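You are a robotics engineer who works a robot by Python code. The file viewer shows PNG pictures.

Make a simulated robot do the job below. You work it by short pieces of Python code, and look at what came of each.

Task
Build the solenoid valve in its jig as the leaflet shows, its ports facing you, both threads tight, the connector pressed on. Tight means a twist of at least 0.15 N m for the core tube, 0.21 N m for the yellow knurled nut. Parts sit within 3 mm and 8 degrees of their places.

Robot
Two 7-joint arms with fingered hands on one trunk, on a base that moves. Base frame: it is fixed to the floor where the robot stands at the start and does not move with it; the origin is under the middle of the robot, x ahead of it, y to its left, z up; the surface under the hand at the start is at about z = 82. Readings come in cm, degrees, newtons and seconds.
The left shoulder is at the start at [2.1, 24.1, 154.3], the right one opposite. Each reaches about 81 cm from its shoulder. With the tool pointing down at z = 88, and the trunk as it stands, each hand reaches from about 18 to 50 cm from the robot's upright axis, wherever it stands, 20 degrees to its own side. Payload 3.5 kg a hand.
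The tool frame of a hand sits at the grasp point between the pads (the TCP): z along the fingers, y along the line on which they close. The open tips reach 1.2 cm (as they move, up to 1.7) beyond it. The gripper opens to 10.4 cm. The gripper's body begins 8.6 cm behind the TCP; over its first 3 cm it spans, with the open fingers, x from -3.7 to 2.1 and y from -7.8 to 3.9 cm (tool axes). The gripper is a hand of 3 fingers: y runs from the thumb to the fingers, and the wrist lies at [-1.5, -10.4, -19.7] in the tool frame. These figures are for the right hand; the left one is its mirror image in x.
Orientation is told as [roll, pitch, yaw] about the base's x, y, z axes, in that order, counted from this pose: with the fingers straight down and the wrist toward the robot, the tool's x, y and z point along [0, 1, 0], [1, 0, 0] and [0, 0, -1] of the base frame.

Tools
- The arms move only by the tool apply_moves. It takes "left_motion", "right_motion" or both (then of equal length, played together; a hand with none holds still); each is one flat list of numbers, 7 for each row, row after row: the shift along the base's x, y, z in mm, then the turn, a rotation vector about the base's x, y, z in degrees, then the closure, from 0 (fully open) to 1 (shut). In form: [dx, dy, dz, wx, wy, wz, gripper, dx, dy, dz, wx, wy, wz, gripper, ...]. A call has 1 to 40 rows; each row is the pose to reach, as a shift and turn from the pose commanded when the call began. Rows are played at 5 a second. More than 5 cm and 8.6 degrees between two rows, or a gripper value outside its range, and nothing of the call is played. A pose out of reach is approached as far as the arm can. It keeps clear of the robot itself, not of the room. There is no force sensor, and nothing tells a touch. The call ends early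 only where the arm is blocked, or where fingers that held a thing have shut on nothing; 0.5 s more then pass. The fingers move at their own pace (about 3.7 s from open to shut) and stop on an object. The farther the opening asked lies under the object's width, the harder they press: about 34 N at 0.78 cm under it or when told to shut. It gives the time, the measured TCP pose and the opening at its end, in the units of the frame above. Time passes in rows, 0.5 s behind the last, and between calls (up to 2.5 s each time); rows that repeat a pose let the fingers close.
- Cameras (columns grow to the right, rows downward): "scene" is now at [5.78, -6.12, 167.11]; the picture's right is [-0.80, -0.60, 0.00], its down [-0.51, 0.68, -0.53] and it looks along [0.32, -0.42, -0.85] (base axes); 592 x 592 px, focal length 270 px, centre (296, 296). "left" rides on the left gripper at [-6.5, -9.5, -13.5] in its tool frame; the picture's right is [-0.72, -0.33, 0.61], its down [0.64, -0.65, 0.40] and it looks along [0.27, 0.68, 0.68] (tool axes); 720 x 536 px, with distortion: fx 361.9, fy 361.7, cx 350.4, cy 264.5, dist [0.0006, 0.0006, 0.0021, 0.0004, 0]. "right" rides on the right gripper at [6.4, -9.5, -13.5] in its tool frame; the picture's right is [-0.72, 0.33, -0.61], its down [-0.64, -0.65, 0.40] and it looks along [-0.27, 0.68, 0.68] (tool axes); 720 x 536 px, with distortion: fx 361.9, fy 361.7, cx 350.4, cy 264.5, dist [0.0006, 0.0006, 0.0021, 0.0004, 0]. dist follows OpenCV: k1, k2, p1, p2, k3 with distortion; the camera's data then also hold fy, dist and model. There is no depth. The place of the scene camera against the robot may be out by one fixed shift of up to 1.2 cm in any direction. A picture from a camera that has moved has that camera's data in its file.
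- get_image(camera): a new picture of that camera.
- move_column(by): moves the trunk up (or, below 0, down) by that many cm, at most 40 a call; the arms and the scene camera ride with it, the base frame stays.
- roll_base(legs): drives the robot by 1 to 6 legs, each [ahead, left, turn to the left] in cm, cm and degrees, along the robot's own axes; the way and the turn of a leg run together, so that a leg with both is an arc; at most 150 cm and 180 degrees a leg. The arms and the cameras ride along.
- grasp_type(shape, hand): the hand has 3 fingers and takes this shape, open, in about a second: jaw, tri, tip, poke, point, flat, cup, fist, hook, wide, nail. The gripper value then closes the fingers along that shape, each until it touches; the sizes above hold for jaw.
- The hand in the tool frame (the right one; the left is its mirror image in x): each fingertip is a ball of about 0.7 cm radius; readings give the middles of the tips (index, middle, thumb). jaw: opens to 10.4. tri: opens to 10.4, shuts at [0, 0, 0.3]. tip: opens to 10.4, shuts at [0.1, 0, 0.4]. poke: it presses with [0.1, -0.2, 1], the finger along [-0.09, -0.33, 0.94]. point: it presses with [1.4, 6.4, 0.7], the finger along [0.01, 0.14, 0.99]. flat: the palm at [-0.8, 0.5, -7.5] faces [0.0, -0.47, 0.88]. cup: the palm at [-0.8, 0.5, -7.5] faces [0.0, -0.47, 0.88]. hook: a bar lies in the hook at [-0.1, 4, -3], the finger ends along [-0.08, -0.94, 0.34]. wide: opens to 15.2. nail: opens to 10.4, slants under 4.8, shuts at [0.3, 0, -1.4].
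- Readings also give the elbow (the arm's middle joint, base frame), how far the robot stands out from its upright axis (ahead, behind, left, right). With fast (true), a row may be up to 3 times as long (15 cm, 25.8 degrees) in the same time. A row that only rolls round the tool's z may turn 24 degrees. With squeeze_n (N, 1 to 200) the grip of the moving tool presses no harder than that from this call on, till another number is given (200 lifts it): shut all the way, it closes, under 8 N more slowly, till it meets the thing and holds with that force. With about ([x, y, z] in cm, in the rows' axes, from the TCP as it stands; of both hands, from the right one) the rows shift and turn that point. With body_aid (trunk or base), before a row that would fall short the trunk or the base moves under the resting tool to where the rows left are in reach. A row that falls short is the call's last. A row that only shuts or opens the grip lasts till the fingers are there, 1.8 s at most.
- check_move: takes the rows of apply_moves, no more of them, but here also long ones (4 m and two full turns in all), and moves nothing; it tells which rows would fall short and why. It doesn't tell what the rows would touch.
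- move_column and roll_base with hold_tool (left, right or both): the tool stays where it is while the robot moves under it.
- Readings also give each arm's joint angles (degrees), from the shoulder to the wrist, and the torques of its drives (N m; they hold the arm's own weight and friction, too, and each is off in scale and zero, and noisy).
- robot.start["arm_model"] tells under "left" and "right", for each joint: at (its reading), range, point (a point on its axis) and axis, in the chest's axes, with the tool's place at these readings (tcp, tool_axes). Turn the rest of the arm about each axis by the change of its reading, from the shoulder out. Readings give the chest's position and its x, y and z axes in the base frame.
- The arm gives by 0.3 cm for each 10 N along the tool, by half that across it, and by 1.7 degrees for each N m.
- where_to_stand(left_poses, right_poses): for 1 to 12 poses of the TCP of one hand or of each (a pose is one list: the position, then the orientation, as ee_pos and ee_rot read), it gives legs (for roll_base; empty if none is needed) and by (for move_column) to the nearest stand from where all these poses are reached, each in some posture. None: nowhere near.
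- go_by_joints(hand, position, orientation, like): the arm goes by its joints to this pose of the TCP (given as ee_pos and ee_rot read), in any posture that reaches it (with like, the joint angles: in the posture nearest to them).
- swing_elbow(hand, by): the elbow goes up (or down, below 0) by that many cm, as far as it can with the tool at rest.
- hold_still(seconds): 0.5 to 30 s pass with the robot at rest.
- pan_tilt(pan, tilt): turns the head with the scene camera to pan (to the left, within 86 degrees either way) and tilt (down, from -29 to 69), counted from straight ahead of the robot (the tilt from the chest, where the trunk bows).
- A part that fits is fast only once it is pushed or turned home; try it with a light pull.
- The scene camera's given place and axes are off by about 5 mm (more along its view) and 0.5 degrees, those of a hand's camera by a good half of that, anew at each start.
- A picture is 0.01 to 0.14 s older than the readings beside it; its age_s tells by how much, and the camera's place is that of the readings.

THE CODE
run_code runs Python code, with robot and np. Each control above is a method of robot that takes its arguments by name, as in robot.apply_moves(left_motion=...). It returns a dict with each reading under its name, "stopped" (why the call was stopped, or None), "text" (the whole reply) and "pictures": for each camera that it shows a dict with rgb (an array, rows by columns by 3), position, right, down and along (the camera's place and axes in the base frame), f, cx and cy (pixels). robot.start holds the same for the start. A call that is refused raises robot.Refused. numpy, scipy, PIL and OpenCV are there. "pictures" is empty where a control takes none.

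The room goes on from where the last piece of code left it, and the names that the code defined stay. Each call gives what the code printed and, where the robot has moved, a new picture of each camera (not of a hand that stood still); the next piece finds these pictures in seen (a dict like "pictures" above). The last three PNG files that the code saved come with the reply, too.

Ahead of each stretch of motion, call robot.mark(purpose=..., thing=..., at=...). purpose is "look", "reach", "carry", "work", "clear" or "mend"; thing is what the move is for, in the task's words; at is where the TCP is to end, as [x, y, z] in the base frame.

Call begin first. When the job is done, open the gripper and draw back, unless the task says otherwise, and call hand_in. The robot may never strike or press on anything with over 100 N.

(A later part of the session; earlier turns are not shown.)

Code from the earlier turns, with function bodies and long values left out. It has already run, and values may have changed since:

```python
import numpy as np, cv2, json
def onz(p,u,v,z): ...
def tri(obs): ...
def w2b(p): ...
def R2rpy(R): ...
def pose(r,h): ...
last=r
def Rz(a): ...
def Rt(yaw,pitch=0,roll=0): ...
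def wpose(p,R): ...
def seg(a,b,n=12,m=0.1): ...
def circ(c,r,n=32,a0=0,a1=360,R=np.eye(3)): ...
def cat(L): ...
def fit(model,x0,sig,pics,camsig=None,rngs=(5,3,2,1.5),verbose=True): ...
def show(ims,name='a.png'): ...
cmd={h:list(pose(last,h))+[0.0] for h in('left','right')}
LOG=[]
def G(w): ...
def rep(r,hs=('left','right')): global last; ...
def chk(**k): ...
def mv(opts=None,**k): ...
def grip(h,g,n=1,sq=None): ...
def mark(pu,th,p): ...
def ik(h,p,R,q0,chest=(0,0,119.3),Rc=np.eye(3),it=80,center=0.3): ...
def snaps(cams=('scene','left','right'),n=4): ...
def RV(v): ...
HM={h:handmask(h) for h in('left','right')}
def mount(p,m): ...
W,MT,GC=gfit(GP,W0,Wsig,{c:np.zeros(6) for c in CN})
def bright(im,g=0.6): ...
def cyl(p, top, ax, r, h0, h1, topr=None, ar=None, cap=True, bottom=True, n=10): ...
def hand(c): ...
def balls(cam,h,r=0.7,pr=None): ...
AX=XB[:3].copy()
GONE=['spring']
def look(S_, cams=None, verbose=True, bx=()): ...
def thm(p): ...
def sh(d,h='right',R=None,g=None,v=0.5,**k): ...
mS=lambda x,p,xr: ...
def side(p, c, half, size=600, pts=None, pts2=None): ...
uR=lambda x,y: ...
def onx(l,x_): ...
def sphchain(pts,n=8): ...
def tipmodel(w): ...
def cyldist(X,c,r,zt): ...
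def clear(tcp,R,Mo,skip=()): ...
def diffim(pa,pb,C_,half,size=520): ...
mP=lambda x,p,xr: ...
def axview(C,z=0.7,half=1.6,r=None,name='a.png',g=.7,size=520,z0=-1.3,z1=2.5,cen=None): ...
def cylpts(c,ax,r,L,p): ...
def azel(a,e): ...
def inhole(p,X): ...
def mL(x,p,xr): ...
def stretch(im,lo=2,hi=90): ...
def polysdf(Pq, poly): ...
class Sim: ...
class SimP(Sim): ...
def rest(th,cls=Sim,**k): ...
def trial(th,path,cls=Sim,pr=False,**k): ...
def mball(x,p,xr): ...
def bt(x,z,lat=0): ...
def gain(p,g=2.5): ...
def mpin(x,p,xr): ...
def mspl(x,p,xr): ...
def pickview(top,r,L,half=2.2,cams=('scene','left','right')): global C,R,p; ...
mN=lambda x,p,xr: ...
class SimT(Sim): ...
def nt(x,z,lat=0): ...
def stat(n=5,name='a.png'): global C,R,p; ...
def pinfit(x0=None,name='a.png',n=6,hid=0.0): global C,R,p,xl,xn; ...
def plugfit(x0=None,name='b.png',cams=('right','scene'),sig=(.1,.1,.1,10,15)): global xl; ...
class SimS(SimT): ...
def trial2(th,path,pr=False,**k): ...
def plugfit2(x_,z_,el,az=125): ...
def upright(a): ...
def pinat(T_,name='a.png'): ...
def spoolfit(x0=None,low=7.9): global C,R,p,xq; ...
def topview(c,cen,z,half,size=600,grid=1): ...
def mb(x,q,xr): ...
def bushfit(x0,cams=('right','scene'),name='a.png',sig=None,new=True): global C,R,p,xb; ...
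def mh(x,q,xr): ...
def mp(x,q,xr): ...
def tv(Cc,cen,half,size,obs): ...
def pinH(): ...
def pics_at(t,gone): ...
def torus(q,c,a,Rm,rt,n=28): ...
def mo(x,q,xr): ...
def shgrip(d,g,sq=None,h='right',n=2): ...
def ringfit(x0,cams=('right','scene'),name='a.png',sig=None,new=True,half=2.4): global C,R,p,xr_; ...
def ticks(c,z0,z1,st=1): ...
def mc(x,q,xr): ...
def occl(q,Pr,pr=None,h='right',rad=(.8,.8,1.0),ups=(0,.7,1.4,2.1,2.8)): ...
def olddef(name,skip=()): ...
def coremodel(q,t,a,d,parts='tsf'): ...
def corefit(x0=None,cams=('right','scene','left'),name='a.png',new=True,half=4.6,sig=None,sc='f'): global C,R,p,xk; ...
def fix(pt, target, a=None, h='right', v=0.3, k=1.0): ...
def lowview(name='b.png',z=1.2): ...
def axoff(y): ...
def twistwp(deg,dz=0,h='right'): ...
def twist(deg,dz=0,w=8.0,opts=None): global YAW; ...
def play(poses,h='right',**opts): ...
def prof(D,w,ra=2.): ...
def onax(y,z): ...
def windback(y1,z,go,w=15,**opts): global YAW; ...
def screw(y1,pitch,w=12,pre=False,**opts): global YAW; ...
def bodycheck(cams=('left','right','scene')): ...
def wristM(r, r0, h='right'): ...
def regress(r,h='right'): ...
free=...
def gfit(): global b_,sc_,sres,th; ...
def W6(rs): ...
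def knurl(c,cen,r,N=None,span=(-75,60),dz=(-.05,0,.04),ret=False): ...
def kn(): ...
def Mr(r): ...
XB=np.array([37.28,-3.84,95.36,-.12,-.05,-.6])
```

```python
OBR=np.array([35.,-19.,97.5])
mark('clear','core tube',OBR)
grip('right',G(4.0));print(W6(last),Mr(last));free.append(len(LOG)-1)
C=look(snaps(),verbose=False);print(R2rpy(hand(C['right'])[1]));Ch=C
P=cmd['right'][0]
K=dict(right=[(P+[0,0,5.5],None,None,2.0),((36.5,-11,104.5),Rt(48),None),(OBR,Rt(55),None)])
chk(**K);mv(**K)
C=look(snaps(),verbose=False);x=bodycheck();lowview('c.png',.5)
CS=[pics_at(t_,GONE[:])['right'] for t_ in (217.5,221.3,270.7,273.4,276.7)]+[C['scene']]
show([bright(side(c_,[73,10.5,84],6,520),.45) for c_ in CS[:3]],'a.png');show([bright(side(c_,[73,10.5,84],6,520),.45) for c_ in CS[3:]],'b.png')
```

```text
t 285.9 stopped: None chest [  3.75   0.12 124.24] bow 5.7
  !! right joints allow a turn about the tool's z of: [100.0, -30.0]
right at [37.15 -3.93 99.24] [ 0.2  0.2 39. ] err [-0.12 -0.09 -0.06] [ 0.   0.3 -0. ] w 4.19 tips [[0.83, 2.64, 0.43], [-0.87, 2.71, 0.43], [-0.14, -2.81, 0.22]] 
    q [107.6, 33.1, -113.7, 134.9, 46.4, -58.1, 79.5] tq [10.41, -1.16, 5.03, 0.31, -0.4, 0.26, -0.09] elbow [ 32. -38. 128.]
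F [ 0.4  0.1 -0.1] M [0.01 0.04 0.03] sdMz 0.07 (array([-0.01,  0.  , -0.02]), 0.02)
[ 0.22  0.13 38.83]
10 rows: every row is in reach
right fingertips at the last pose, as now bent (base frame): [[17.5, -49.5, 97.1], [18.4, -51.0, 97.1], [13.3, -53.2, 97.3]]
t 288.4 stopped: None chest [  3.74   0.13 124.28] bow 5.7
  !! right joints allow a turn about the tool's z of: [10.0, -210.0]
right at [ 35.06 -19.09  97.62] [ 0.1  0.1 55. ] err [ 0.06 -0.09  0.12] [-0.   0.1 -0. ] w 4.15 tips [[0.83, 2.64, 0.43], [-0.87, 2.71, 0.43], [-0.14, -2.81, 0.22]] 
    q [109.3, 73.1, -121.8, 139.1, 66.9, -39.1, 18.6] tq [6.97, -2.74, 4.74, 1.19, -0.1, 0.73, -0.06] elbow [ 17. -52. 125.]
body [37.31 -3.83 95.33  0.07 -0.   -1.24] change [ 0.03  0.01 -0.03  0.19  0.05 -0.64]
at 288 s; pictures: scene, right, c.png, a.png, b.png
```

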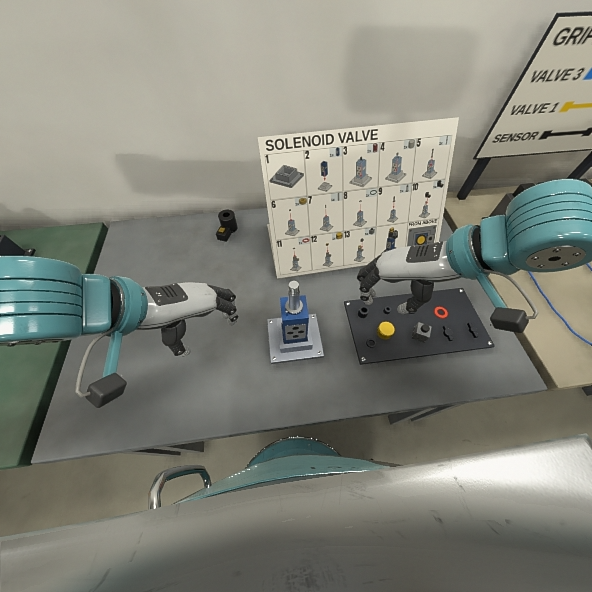

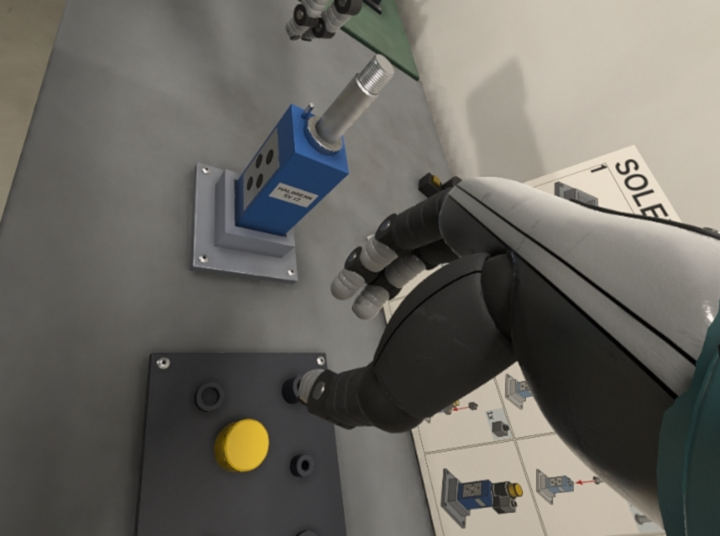

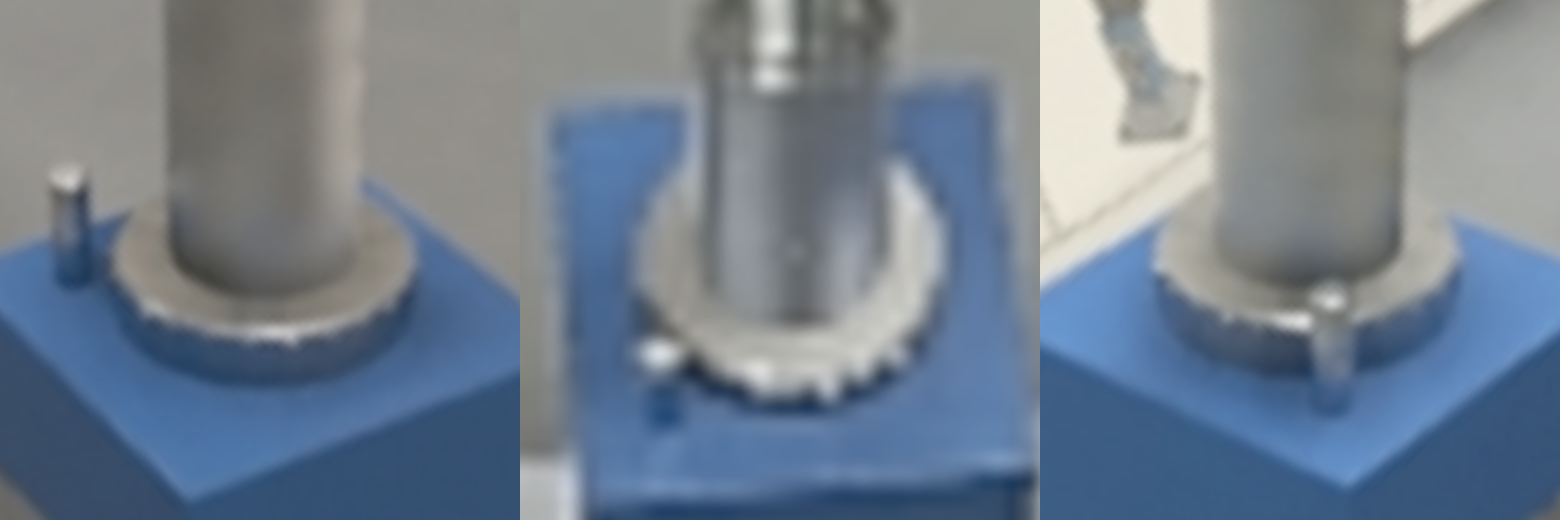

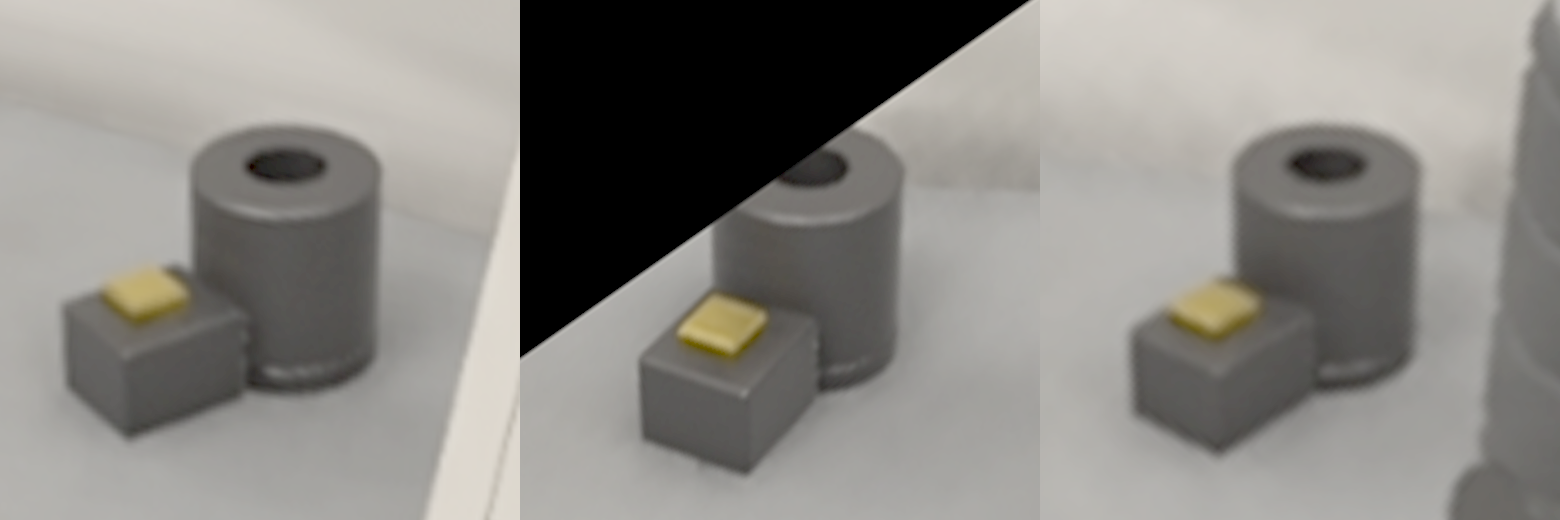

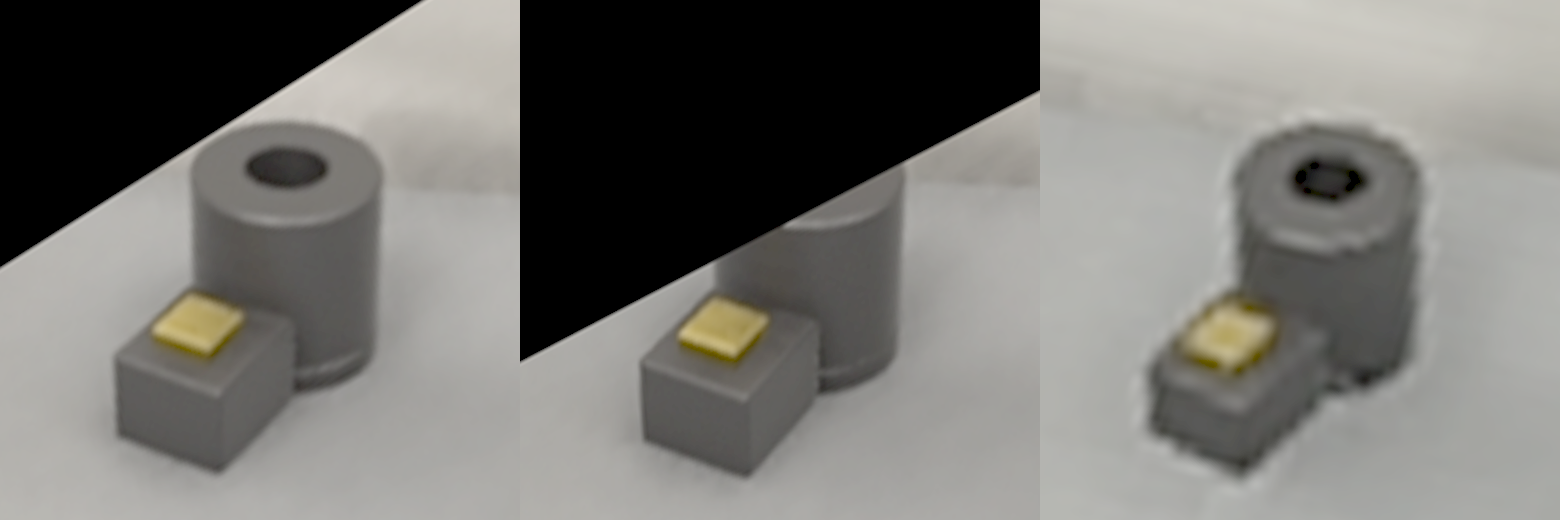

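```python
XB=np.array([37.31,-3.83,95.35,0.,0.,-1.1]);AX=np.array([37.31,-3.83,95.36])
def coilmodel(q,t,Rk,d,tr=None,Rr=None,parts='cbt'):
    # t: centre of the top face; Rk: x along the box, z up
    r,H,bw,bl,bh,tc,tw,th=d;tr=t if tr is None else tr;Rr=Rk if Rr is None else Rr;L=[];e=(q['position']-tr)@Rr
    P_=lambda v:t+Rk@np.array(v,float)
    if 'c' in parts: L+=[cyl(q,t,Rk[:,2],r,0.1,H-.15,cap=False,bottom=False,n=12),circ(t-.03*Rk[:,2],r-.02,36,R=Rk),circ(t-.06*Rk[:,2],.98,20,R=Rk)]
    def box(x0,x1,w,z0,z1,n,back):
        for s in (1,-1):
            L.append(seg(P_([x0,s*w/2,z1]),P_([x1,s*w/2,z1]),n))
            if s*e[1]>w/2: L.append(seg(P_([x0,s*w/2,z0]),P_([x1,s*w/2,z0]),n))
            if s*e[1]>w/2 or e[0]>5.7: L.append(seg(P_([x1,s*w/2,z0]),P_([x1,s*w/2,z1]),max(2,n*int(z1-z0>1))))
        L.append(seg(P_([x1,-w/2,z1]),P_([x1,w/2,z1]),n))
        if back: L.append(seg(P_([x0,-w/2,z1]),P_([x0,w/2,z1]),n))
        if e[0]>5.7: L.append(seg(P_([x1,-w/2,z0]),P_([x1,w/2,z0]),n))
    if 'b' in parts: box(2.0,bl,bw,-H,-H+bh,10,False)
    if 't' in parts: box(tc-tw/2,tc+tw/2,tw,-H+bh,-H+bh+th,5,True)
    return cat(L)
def mco(x,q,xr): return coilmodel(q,x[:3],Rz(x[3]),x[4:],xr[:3],Rz(xr[3]))
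def tvs(cs,cen,half,size,obs):
    L=[]
    for c_,(u,v) in zip(cs,obs): side(c_,cen,half,size);L.append((dict(side.cam),u,v))
    return tri(L)
cs=[CS[0],CS[2],CS[3],CS[5]]
X,e=tvs(cs,[73,10.5,84],6,520,[(287,168),(287,168),(287,171),(288,182)]);print(X,e)
X2,e=tvs(cs,[73,10.5,84],6,520,[(146,293),(176,305),(198,322),(192,334)]);print(X2,e)
x0=[*X,np.degrees(np.arctan2(*(X2-X)[1::-1])),2.2,X[2]-81.9,2.7,5.5,2.1,np.linalg.norm((X2-X)[:2]),1.45,.3];print(x0)
xco,_=fit(mco,x0,[.3,.3,.3,5,.1,.2,.2,.3,.2,.2,.1,.1],cs,camsig=[(.03,.05)]*4,rngs=(3,2.5,2,1.5,1,1))
show([bright(side(c_,[73,10.5,84],6,520,mco(xco,c_,xco)[0]),.45) for c_ in (_[0],_[2],_[3])],'a.png')
for y in (-114,-90,-60,-30,0):
    print(y,robot.where_to_stand(left_poses=[wpose(xco[:3]-[0,0,1.2],Rt(y))])['text'])
```

```text
[73.04  9.87 86.47] [0.08, 0.01, 0.05, 0.05]
[69.64 11.43 84.55] [0.01, 0.03, 0.05, 0.05]
[np.float64(73.04), np.float64(9.87), np.float64(86.47), np.float64(155.35322914806886), 2.2, np.float64(4.569999999999993), 2.7, 5.5, 2.1, np.float64(3.7408020530362256), 1.45, 0.3]
x [73.044, 9.9, 86.539, 156.331, 2.158, 4.671, 2.71, 5.197, 2.234, 3.749, 1.448, 0.497] sd [0.13, 0.047, 0.085, 0.409, 0.01, 0.037, 0.026, 0.037, 0.026, 0.043, 0.028, 0.026]
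  cam 0 [-0.01  0.   -0.01 -0.    0.03  0.02] inl 148/184 rms 0.28
  cam 1 [-0.   -0.   -0.   -0.01  0.01 -0.01] inl 147/184 rms 0.29
  cam 2 [ 0.01 -0.    0.   -0.   -0.01 -0.01] inl 127/184 rms 0.25
  cam 3 [ 0.    0.    0.01  0.01 -0.03  0.01] inl 168/184 rms 0.28
-114 legs: [[7.5, 7.5, 0.0], [0.0, 0.0, -60.0]]
by: -10.0
-90 legs: [[7.5, 0.0, 0.0], [0.0, 0.0, -30.0]]
by: -10.0
-60 legs: [[7.5, 0.0, 0.0], [0.0, 0.0, -30.0]]
by: -10.0
-30 legs: [[7.5, 0.0, 0.0], [0.0, 0.0, -15.0]]
by: -10.0
0 legs: [[7.5, 0.0, 0.0], [0.0, 0.0, -15.0]]
by: -10.0
at 288 s; pictures: scene, a.png
```

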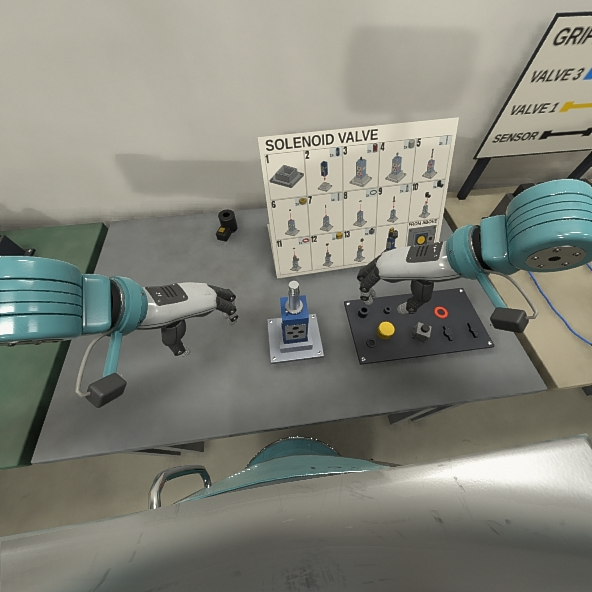

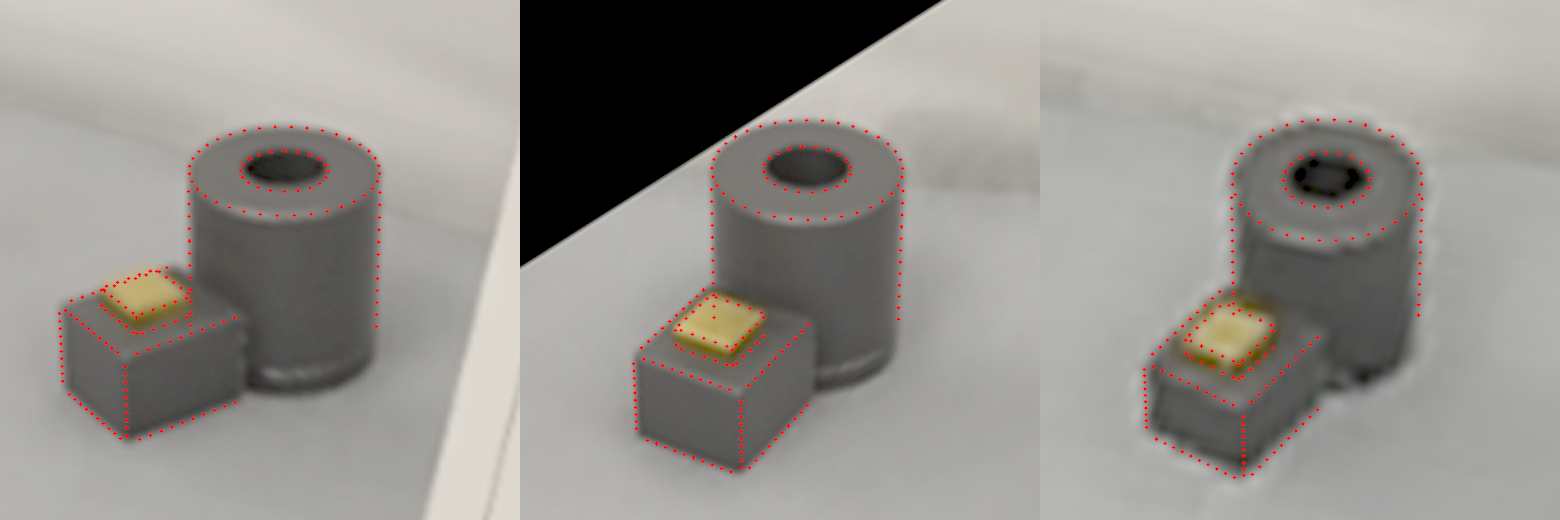

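```python
COD=xco[4:].copy();COIL=xco[:3].copy()
seen_=set()
for r_,c_ in [(robot.start,None)]+LOG:
    k=round(r_['chest position'][2]/3)
    if k not in seen_: seen_.add(k);print(r_['time'],w2b(r_['chest position']),r_['robot x, y, heading'],'bow %.1f'%np.degrees(np.arcsin(-r_['chest axes'][0][2])),r_['trunk travel left (down, up)'])
for y,pt in ((-90,0),(-70,0),(-50,0),(-80,-25)):
    print(y,pt);chk(left=[((50,12,98),Rt(y),None),(COIL-[0,0,1.2],RV([0,pt,0])@Rt(y),None)])
Cr=[pics_at(t_,GONE[:])['right'] for t_ in (208.7,250.1,262.9,217.5)]
show([Cr[0]['rgb'],Cr[2]['rgb']],'a.png');show([Cr[1]['rgb'],Cr[3]['rgb']],'b.png')
print(onz(C['scene'],200,440,81.9),onz(C['scene'],400,411,81.9))
```

```text
0.0 [  0.19  22.02 154.25] [-0.07, -0.15, -0.1] bow 0.2 [-63.7, 11.7]
13.3 [  1.81   0.09 134.38] [-8.44, -19.78, -23.5] bow 2.5 [-43.7, 31.7]
15.6 [  3.74   0.2  124.36] [-8.44, -19.78, -23.5] bow 5.7 [-33.7, 41.7]
190.7 [  3.67   0.12 124.5 ] [-8.44, -19.78, -23.5] bow 5.7 [-33.7, 41.7]
-90 0
15 rows: left hand would fall short: row 10, 11, 12, 13, 14, 15 (row 10: the arm is stretched; short by 0.7 cm and 0.0 degrees; no clear posture reaches the last pose from here; it does with the base 10.0 cm ahead and 0.0 to the left and the trunk moved by -30.0; with body_aid the robot looks for a place from which the rows are in reach)
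left fingertips at the last pose, as now bent (base frame): [[59.9, -43.8, 85.0], [61.4, -44.5, 85.0], [63.7, -36.4, 85.1]]
-70 0
15 rows: left hand would fall short: row 12, 13, 14, 15 (row 12: the arm is stretched; short by 3.5 cm and 0.0 degrees; the last pose is in reach with the trunk moved by -20.0 cm; with body_aid the robot looks for a place from which the rows are in reach)
left fingertips at the last pose, as now bent (base frame): [[61.2, -44.3, 85.0], [62.9, -44.5, 85.0], [62.3, -36.1, 85.1]]
-50 0
15 rows: left hand would fall short: row 13, 14, 15 (row 13: the arm is stretched; short by 3.5 cm and 0.0 degrees; the last pose is in reach with the trunk moved by -25.0 cm; with body_aid the robot looks for a place from which the rows are in reach)
left fingertips at the last pose, as now bent (base frame): [[62.6, -44.4, 85.0], [64.3, -44.0, 85.0], [60.9, -36.2, 85.1]]
-80 -25
15 rows: left hand would fall short: row 13, 14, 15 (row 13: the arm is stretched; short by 2.4 cm and 2.0 degrees; the last pose is in reach with the trunk moved by -20.0 cm; with body_aid the robot looks for a place from which the rows are in reach)
left fingertips at the last pose, as now bent (base frame): [[60.7, -44.2, 85.1], [62.1, -44.6, 85.8], [63.2, -36.3, 84.8]]
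[20.2  15.23 81.9 ] [ 20.09 -21.58  81.9 ]
at 288 s; pictures: scene, a.png, b.png
```

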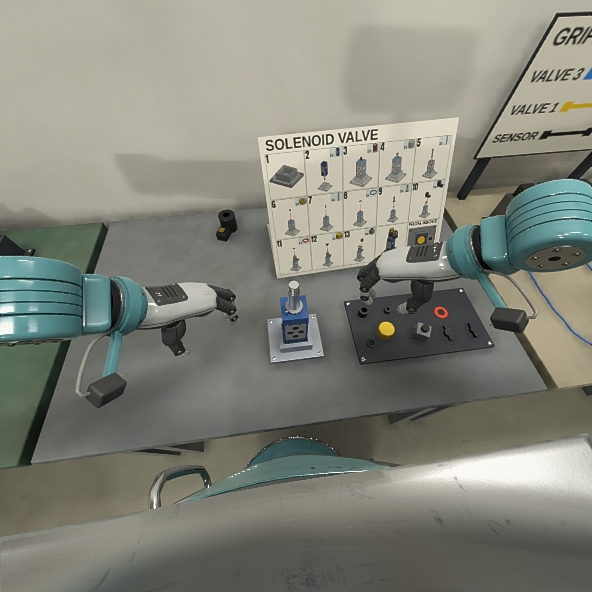

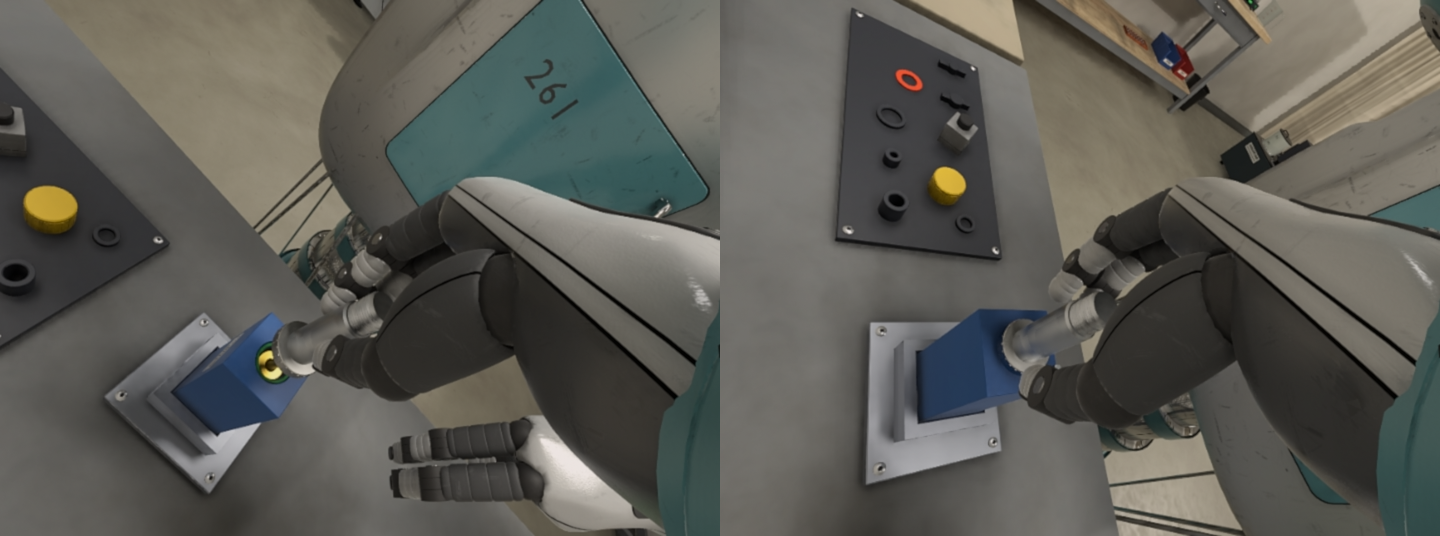

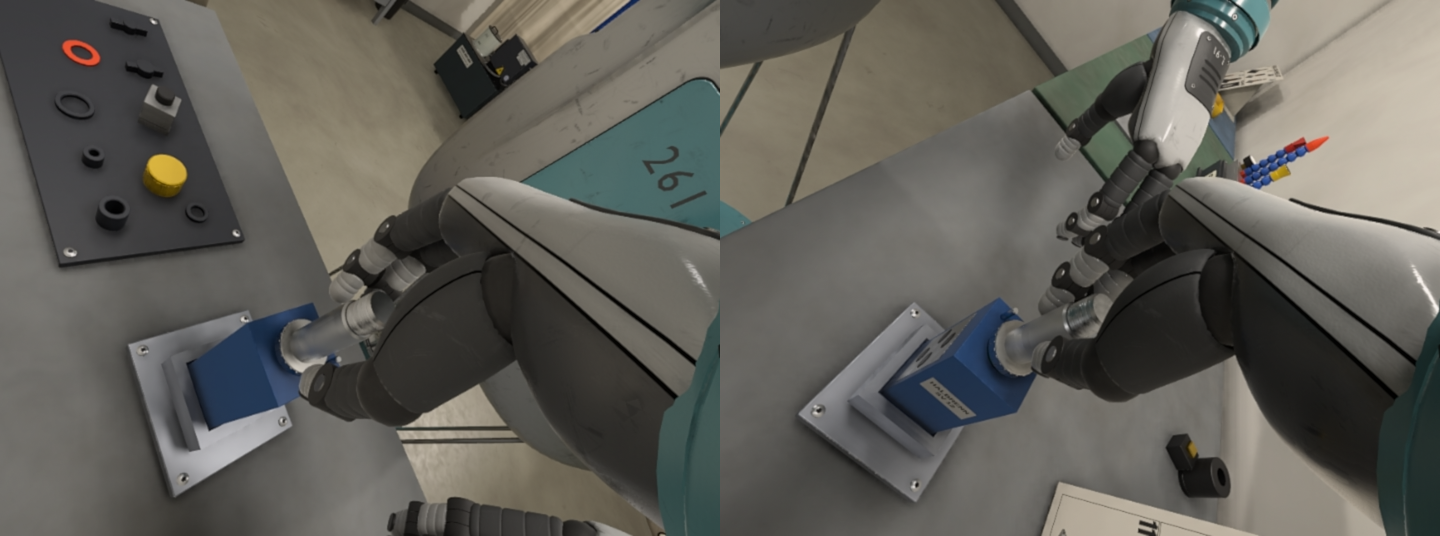

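```python
def trunk(by):
    b=5.7*((41.7-by)/41.7)**3;return np.array([37.5*np.sin(np.radians(b)),0.1,124.3+by]),RV([0,b,0])
qr=np.array(last['right_joint angles']);ql=np.array(last['left_joint angles'])
q1=ik('left',[58,11,96],Rt(-65),ql,*trunk(0),it=200)[0];q2=qr
for by in (0,-5,-10,-14,-17,-20):
    q1,e1,el1=ik('left',[58,11,96],Rt(-65),q1,*trunk(by));q2,e2,el2=ik('right',OBR,Rt(55),q2,*trunk(by))
    print(by,q1,e1,'| R',q2,e2,el2,'| coil',*ik('left',COIL-[0,0,1],Rt(-65),q1,*trunk(by),it=200))
for fw,tn in ((0,-20),(0,-25),(0,-30),(5,-15),(5,-20),(8,-10),(10,0)):
    ch,Rc=trunk(0);print(fw,tn,*ik('left',COIL-[0,0,1],Rt(-65),ql,Rz(tn)@ch+[fw,0,0],Rz(tn)@Rc,it=300))
for by in (0,5,10):
  for y in (30,49):
    qq=ql
    for yy in np.linspace(-60,y,6): qq,e,el=ik('left',AX+[0,0,11.5],Rt(yy),qq,*trunk(by))
    print(by,y,qq,e,el,ik('left',AX+[0,0,4.5],Rt(y),qq,*trunk(by))[0])
print(tri([(Cr[0],386,152),(pics_at(226.6,GONE[:])['right'],446,186)]))
```

```text
0 [ 70.  28. -62.  73.  82. -65. -30.] 0.0 | R [ 63.  74. -71. 139.  68. -52.  11.] 0.0 [ 15. -52. 119.] | coil [ 73.  -0. -55.  13.  84. -51. -70.] 7.8 [ 34.  20. 115.]
-5 [ 78.  32. -64.  81.  85. -67. -23.] 0.0 | R [ 67.  76. -61. 144.  77. -59.  13.] 0.0 [ 16. -53. 115.] | coil [ 78.   3. -52.  21.  80. -55. -62.] 4.4 [ 37.  22. 112.]
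-10 [ 88.  35. -66.  87.  89. -70. -17.] 0.0 | R [ 78.  78. -56. 144.  88. -64.  15.] 2.3 [ 18. -53. 112.] | coil [ 90.  -2. -55.   7.  87. -64. -67.] 3.1 [ 39.  23. 108.]
-14 [ 96.  37. -68.  91.  92. -72. -13.] 0.0 | R [ 90.  79. -53. 144.  98. -69.  17.] 3.1 [ 19. -53. 110.] | coil [ 97.  -3. -47.   5.  80. -69. -66.] 1.1 [ 41.  23. 107.]
-17 [102.  38. -68.  94.  95. -74. -10.] 0.0 | R [ 99.  78. -51. 144. 106. -72.  19.] 3.0 [ 21. -53. 108.] | coil [ 98.   5. -53.  23.  82. -73. -54.] 0.0 [ 42.  24. 104.]
-20 [109.  39. -67.  96.  97. -76.  -7.] 0.0 | R [107.  76. -46. 144. 113. -77.  22.] 2.3 [ 23. -53. 105.] | coil [100.  13. -59.  41.  87. -74. -43.] 0.0 [ 44.  28. 101.]
0 -20 [ 70.  22. -33.  15.  75. -61. -72.] 1.1 [ 43.  19. 116.]
0 -25 [ 62.  30. -25.  26.  72. -64. -67.] 0.0 [ 43.  22. 112.]
0 -30 [ 52.  40. -25.  42.  77. -64. -60.] 0.0 [ 43.  25. 110.]
5 -15 [ 61.  25. -39.  40.  76. -61. -57.] 0.0 [ 43.  26. 110.]
5 -20 [ 54.  35. -38.  52.  77. -61. -51.] 0.0 [ 44.  28. 109.]
8 -10 [ 60.  23. -46.  47.  76. -60. -52.] 0.0 [ 44.  28. 109.]
10 0 [ 68.   6. -50.  29.  78. -59. -61.] 0.0 [ 43.  25. 112.]
0 30 [ 125.   -7. -106.  108.   89.  -92.  141.] 0.0 [ 32.  18. 138.] [ 110.   -8. -109.  108.   76.  -96.  145.]
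0 49 [ 127.  -13. -109.   99.  101.  -95.  152.] 0.0 [ 31.  15. 138.] [ 113.  -14. -111.   98.   89.  -97.  157.]
5 30 [ 112.   -8. -108.  106.   79.  -95.  143.] 0.0 [ 33.  17. 137.] [  95.   -7. -109.  104.   64. -100.  143.]
5 49 [ 114.  -13. -111.   97.   92.  -96.  154.] 0.0 [ 32.  15. 138.] [  97.  -13. -111.   94.   77. -102.  156.]
10 30 [  98.   -7. -109.  103.   68.  -98.  141.] 0.0 [ 33.  18. 136.] [  80.   -5. -107.   98.   49. -104.  136.]
10 49 [ 100.  -12. -111.   93.   80. -100.  154.] 0.0 [ 32.  15. 137.] [  82.  -11. -109.   88.   62. -106.  151.]
(array([10.79, -9.22, 95.96]), [0.07, 0.07])
at 288 s; pictures: none, as the robot has not moved
```

```python
c=C['scene']
show([topview(c,(70,8),81.9,16,700,2),topview(CS[2],(70,8),81.9,16,700,2)],'a.png')
print(W[15:22])
ch,Rc=trunk(0)
for y,pt in ((-70,0),(-80,0),(-80,-10),(-90,-15),(-100,-20)):
    Rp=Rt(y)@RV([0,pt,0]);print('yaw',y,'tilt',pt,'toolz',Rp[:,2],'wrist',COIL-[0,0,1]+Rp@[1.5,-10.4,-19.7])
    for fw,tn in ((5,-15),(7,-20)): print('   ',fw,tn,*ik('left',COIL-[0,0,1],Rp,ql,Rz(tn)@ch+[fw,0,0],Rz(tn)@Rc,it=300))
    qq=ql
    for s in np.linspace(0,1,6): qq,e,el=ik('left',AX+[0,0,11.5],Rz(113*s)@Rp,qq,*trunk(0))
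    print('    place',qq,e,el,ik('left',AX+[0,0,4.5],Rz(113)@Rp,qq,*trunk(0))[0],'wrist',AX+[0,0,4.5]+Rz(113)@Rp@[1.5,-10.4,-19.7],'cam',AX+[0,0,4.5]+Rz(113)@Rp@[-6.5,-9.5,-13.5])
```

```text
[53.4  -1.62 42.06 15.03 26.02  2.88 82.29]
yaw -70 tilt 0 toolz [ 0.  0. -1.] wrist [ 70.9   20.19 105.24]
    5 -15 [ 64.  22. -37.  32.  76. -65. -66.] 0.0 [ 44.  25. 111.]
    7 -20 [ 52.  38. -39.  57.  80. -62. -53.] 0.0 [ 45.  30. 108.]
    place [ 126.  -11. -108.  102.   97.  -94.  149.] 0.0 [ 31.  16. 138.] [ 112.  -12. -110.  101.   85.  -97.  154.] wrist [ 28.68  -9.83 119.56] cam [ 34.8  -15.06 113.36]
yaw -80 tilt 0 toolz [ 0.  0. -1.] wrist [ 72.72  20.4  105.24]
    5 -15 [ 73.  15. -33.   8.  75. -69. -88.] 0.7 [ 45.  22. 113.]
    7 -20 [ 56.  34. -39.  48.  84. -69. -68.] 0.0 [ 46.  28. 109.]
    place [ 125.   -8. -107.  107.   91.  -93.  143.] 0.0 [ 32.  17. 138.] [ 111.   -9. -109.  106.   78.  -97.  148.] wrist [ 27.77  -8.24 119.56] cam [ 32.88 -14.46 113.36]
yaw -80 tilt -10 toolz [-0.17 -0.03 -0.98] wrist [ 76.06  20.99 104.68]
    5 -15 [ 74.  16. -51.   7.  94. -74. -83.] 3.4 [ 45.  23. 114.]
    7 -20 [ 67.  23. -27.  17.  74. -79. -80.] 0.4 [ 49.  20. 115.]
    place [ 122.   -4. -104.  116.   81.  -93.  153.] 0.0 [ 33.  20. 137.] [ 104.   -4. -106.  115.   66. -100.  155.] wrist [ 25.92  -5.39 119.  ] cam [ 31.55 -12.41 114.28]
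yaw -90 tilt -15 toolz [-0.26 -0.   -0.97] wrist [ 79.59  20.3  104.18]
    5 -15 [ 74.  17. -50.  12.  90. -79. -85.] 5.5 [ 46.  19. 116.]
    7 -20 [ 70.  25. -50.  18.  94. -83. -83.] 3.1 [ 49.  20. 115.]
    place [ 114.    4. -100.  124.   68.  -94.  149.] 0.0 [ 35.  23. 133.] [  96.    4. -102.  123.   51. -102.  147.] wrist [ 25.18  -1.87 118.5 ] cam [ 29.65 -10.11 114.58]
yaw -100 tilt -20 toolz [-0.34  0.06 -0.94] wrist [ 82.87  18.73 103.54]
    5 -15 [ 76.  19. -68.  15. 107. -87. -88.] 8.6 [ 46.  19. 116.]
    7 -20 [ 71.  25. -52.  21.  93. -88. -86.] 5.1 [ 49.  20. 115.]
    place [105.  12. -95. 130.  55. -94. 139.] 0.0 [ 35.  28. 129.] [  84.   13.  -95.  129.   36. -101.  132.] wrist [ 25.34   1.77 117.86] cam [ 28.39  -7.42 114.77]
at 288 s; pictures: a.png
```

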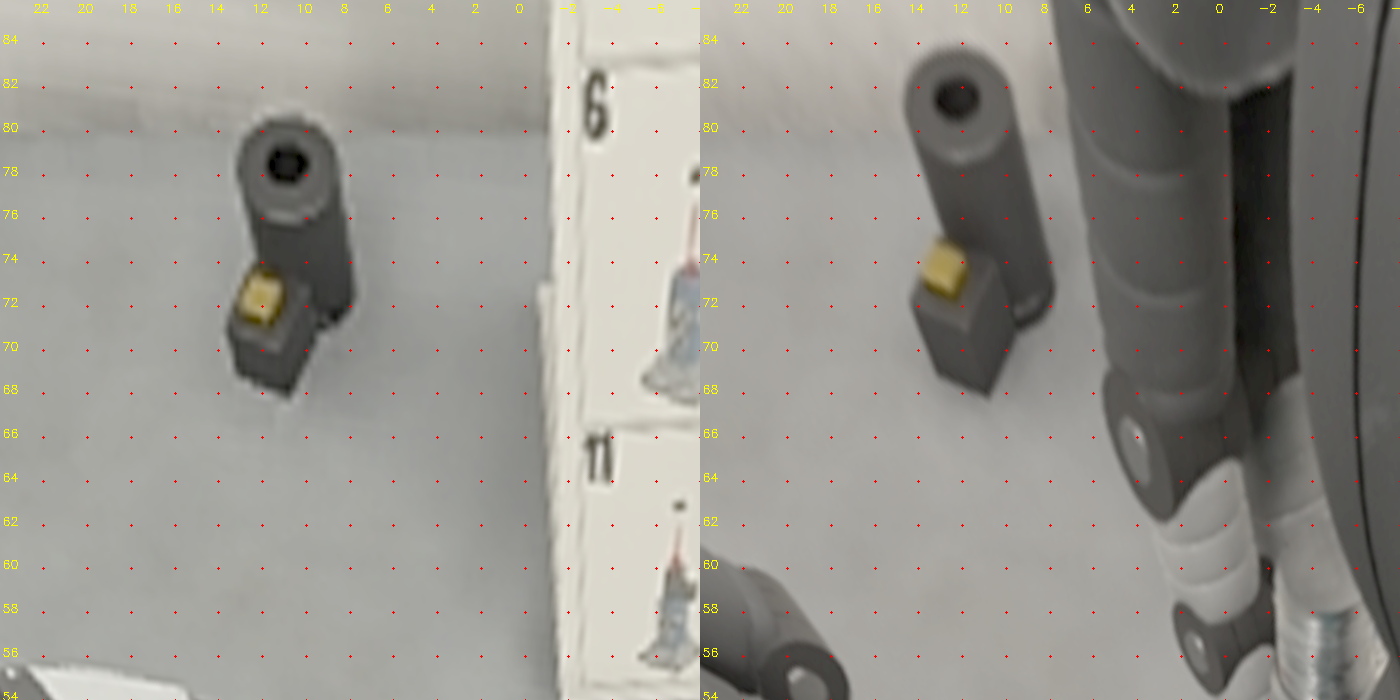

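```python
YP=-75
TC=COIL-[0,0,.95]-Rt(YP)@[.15,0,0]
mark('reach','coil',TC)
K=dict(left=[((57,11.5,95),Rt(-68),G(6.9))]);chk(**K);mv(**K)
r=robot.roll_base(legs=[[7,0,-20]],hold_tool='both');rep(r);print(r['robot x, y, heading'],w2b([*r['robot x, y, heading'][:2],0]),r['stands out'])
for h in cmd: print(h,pose(r,h)[0]-pose(LOG[-2][0],h)[0])
chk(left=[(TC+[-3,0,6],Rt(YP),None),(TC+[0,0,3.2],None,None),(TC,None,None)])
```

```text
9 rows: every row is in reach
left fingertips at the last pose, as now bent (base frame): [[47.3, -36.5, 94.7], [49.0, -36.6, 94.7], [48.1, -28.2, 94.8]]
t 290.7 stopped: None chest [  3.75   0.12 124.22] bow 5.7
  !! left joints allow a turn about the tool's z of: [40.0, -20.0]
left at [56.87 11.33 95.02] [ -0.1  -0.1 -67.7] err [-0.13 -0.17  0.02] [-0.1  0.1  0.3] w 6.9 tips [[-0.61, 4.12, 0.41], [1.16, 4.23, 0.5], [0.05, -4.24, 0.24]] 
    q [88.1, 32.0, -95.5, 74.4, 107.0, -46.6, -34.9] tq [11.84, 0.72, 7.05, 0.42, 0.19, 0.41, 0.09] elbow [ 32.  38. 120.]
t 294.0 stopped: None chest [ 10.26  -2.14 124.38] bow 5.7
left at [56.89 11.27 95.12] [  0.1  -0.1 -68.2] err [-0.11 -0.23  0.12] [-0.1 -0.1 -0.2] w 6.9 tips [[-0.61, 4.12, 0.41], [1.16, 4.23, 0.5], [0.05, -4.24, 0.24]] 
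    q [90.6, 76.8, -102.6, 116.8, 87.7, -38.2, -11.2] tq [6.48, 0.89, 7.36, 0.76, 0.2, 0.36, 0.01] elbow [ 39.  44. 123.]
right at [ 34.93 -18.96  97.74] [ 0.1  0.3 54.7] err [-0.07  0.04  0.24] [-0.2  0.3 -0.3] w 4.15 tips [[0.83, 2.64, 0.43], [-0.87, 2.71, 0.43], [-0.14, -2.81, 0.22]] 
    q [105.3, 46.9, -116.5, 136.2, 65.4, -37.0, 24.1] tq [8.73, -1.41, 5.2, 0.89, -0.15, 0.62, -0.08] elbow [ 18. -52. 126.]
[-2.97, -24.08, -43.4] [ 6.92 -1.26  0.  ] [49.0, 24.0, 59.4, 51.4]
left [ 0.02 -0.05  0.1 ]
right [-0.11  0.1   0.11]
8 rows: every row is in reach
left fingertips at the last pose, as now bent (base frame): [[60.5, -44.3, 85.3], [62.2, -44.7, 85.3], [62.4, -36.2, 85.4]]
at 294 s; pictures: scene, left
```

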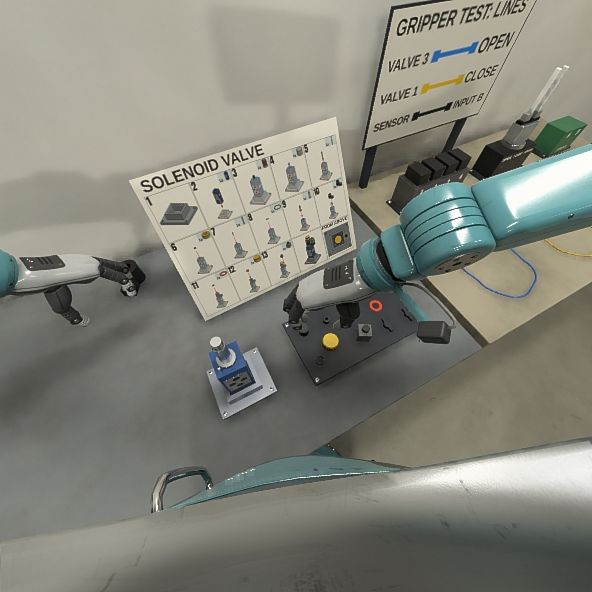

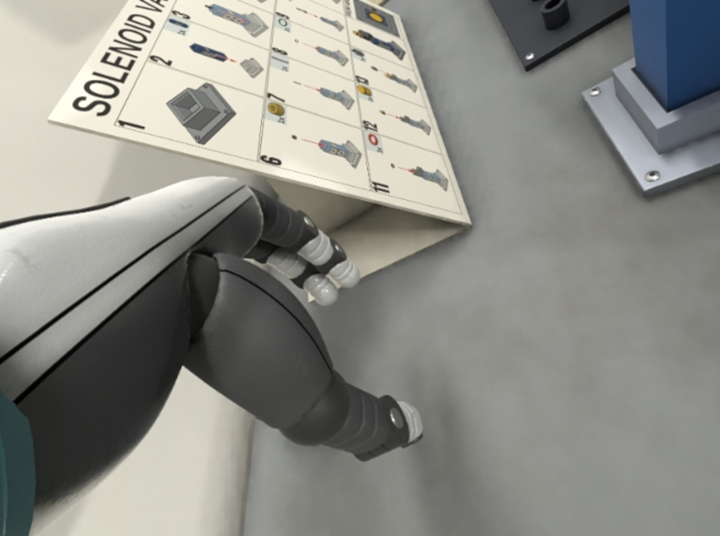

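```python
C=look(snaps())
mv(left=[(TC+[-2.5,0,5.5],Rt(YP),G(6.4)),(TC+[0,0,3.2],None,None,1.5)]);r0=last
def Lcam(S_):
    q=mount(S_['left'],MT['left']);q['mask']=HM['left'];return q
S_=snaps(n=6);cl=Lcam(S_);p,R=hand(cl);print(p,R2rpy(R))
def mco2(x,q,xr): return coilmodel(q,x[:3],Rz(x[3]),COD,xr[:3],Rz(xr[3]))
x,_=fit(mco2,[*COIL,156.3],[.4,.4,.3,2],[cl],rngs=(8,5,3,2,1.5));print('in tool',(x[:3]-p)@R)
show([bright(side(cl,x[:3]-[0,0,1.5],6,760,mco2(x,cl,x)[0],balls(cl,'left',pr=(p,R))),.5),bright(side(cl,x[:3]-[0,0,1.5],6,760),.5)])
```

```text
cam 0 [ 0.19  0.07  0.05  0.05 -0.02  0.01] inl 444/502 rms 0.19
  cam 0 [-0.03  0.12  0.02 -0.03 -0.14  0.  ] inl 162/356 rms 0.28
  cam 0 [-0.07 -0.05 -0.07 -0.07  0.05  0.01] inl 347/405 rms 0.19
t 296.3 stopped: None chest [ 10.31  -2.15 124.13] bow 5.8
  !! left joints allow a turn about the tool's z of: [20.0, -20.0]
left at [72.75  9.6  88.82] [  0.   -0.2 -75.3] err [-0.15 -0.26  0.03] [-0.2 -0.1 -0.3] w 6.46 tips [[-0.62, 3.92, 0.35], [1.07, 3.88, 0.42], [-0.04, -3.93, 0.34]] 
    q [78.8, 46.9, -91.5, 58.1, 121.4, -48.8, -61.4] tq [10.67, 2.32, 6.02, 0.41, 0.27, 0.25, 0.08] elbow [ 48.  32. 118.]
[72.92  9.44 88.99] [ -0.13  -0.17 -75.36]
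x [73.174, 9.667, 86.686, 154.729] sd [0.018, 0.024, 0.082, 0.148]
  cam 0 [-0.  0. -0. -0.  0.  0.] inl 84/184 rms 0.31
in tool [ 0.31 -0.16  2.31]
at 296 s; pictures: scene, left, a.png
```

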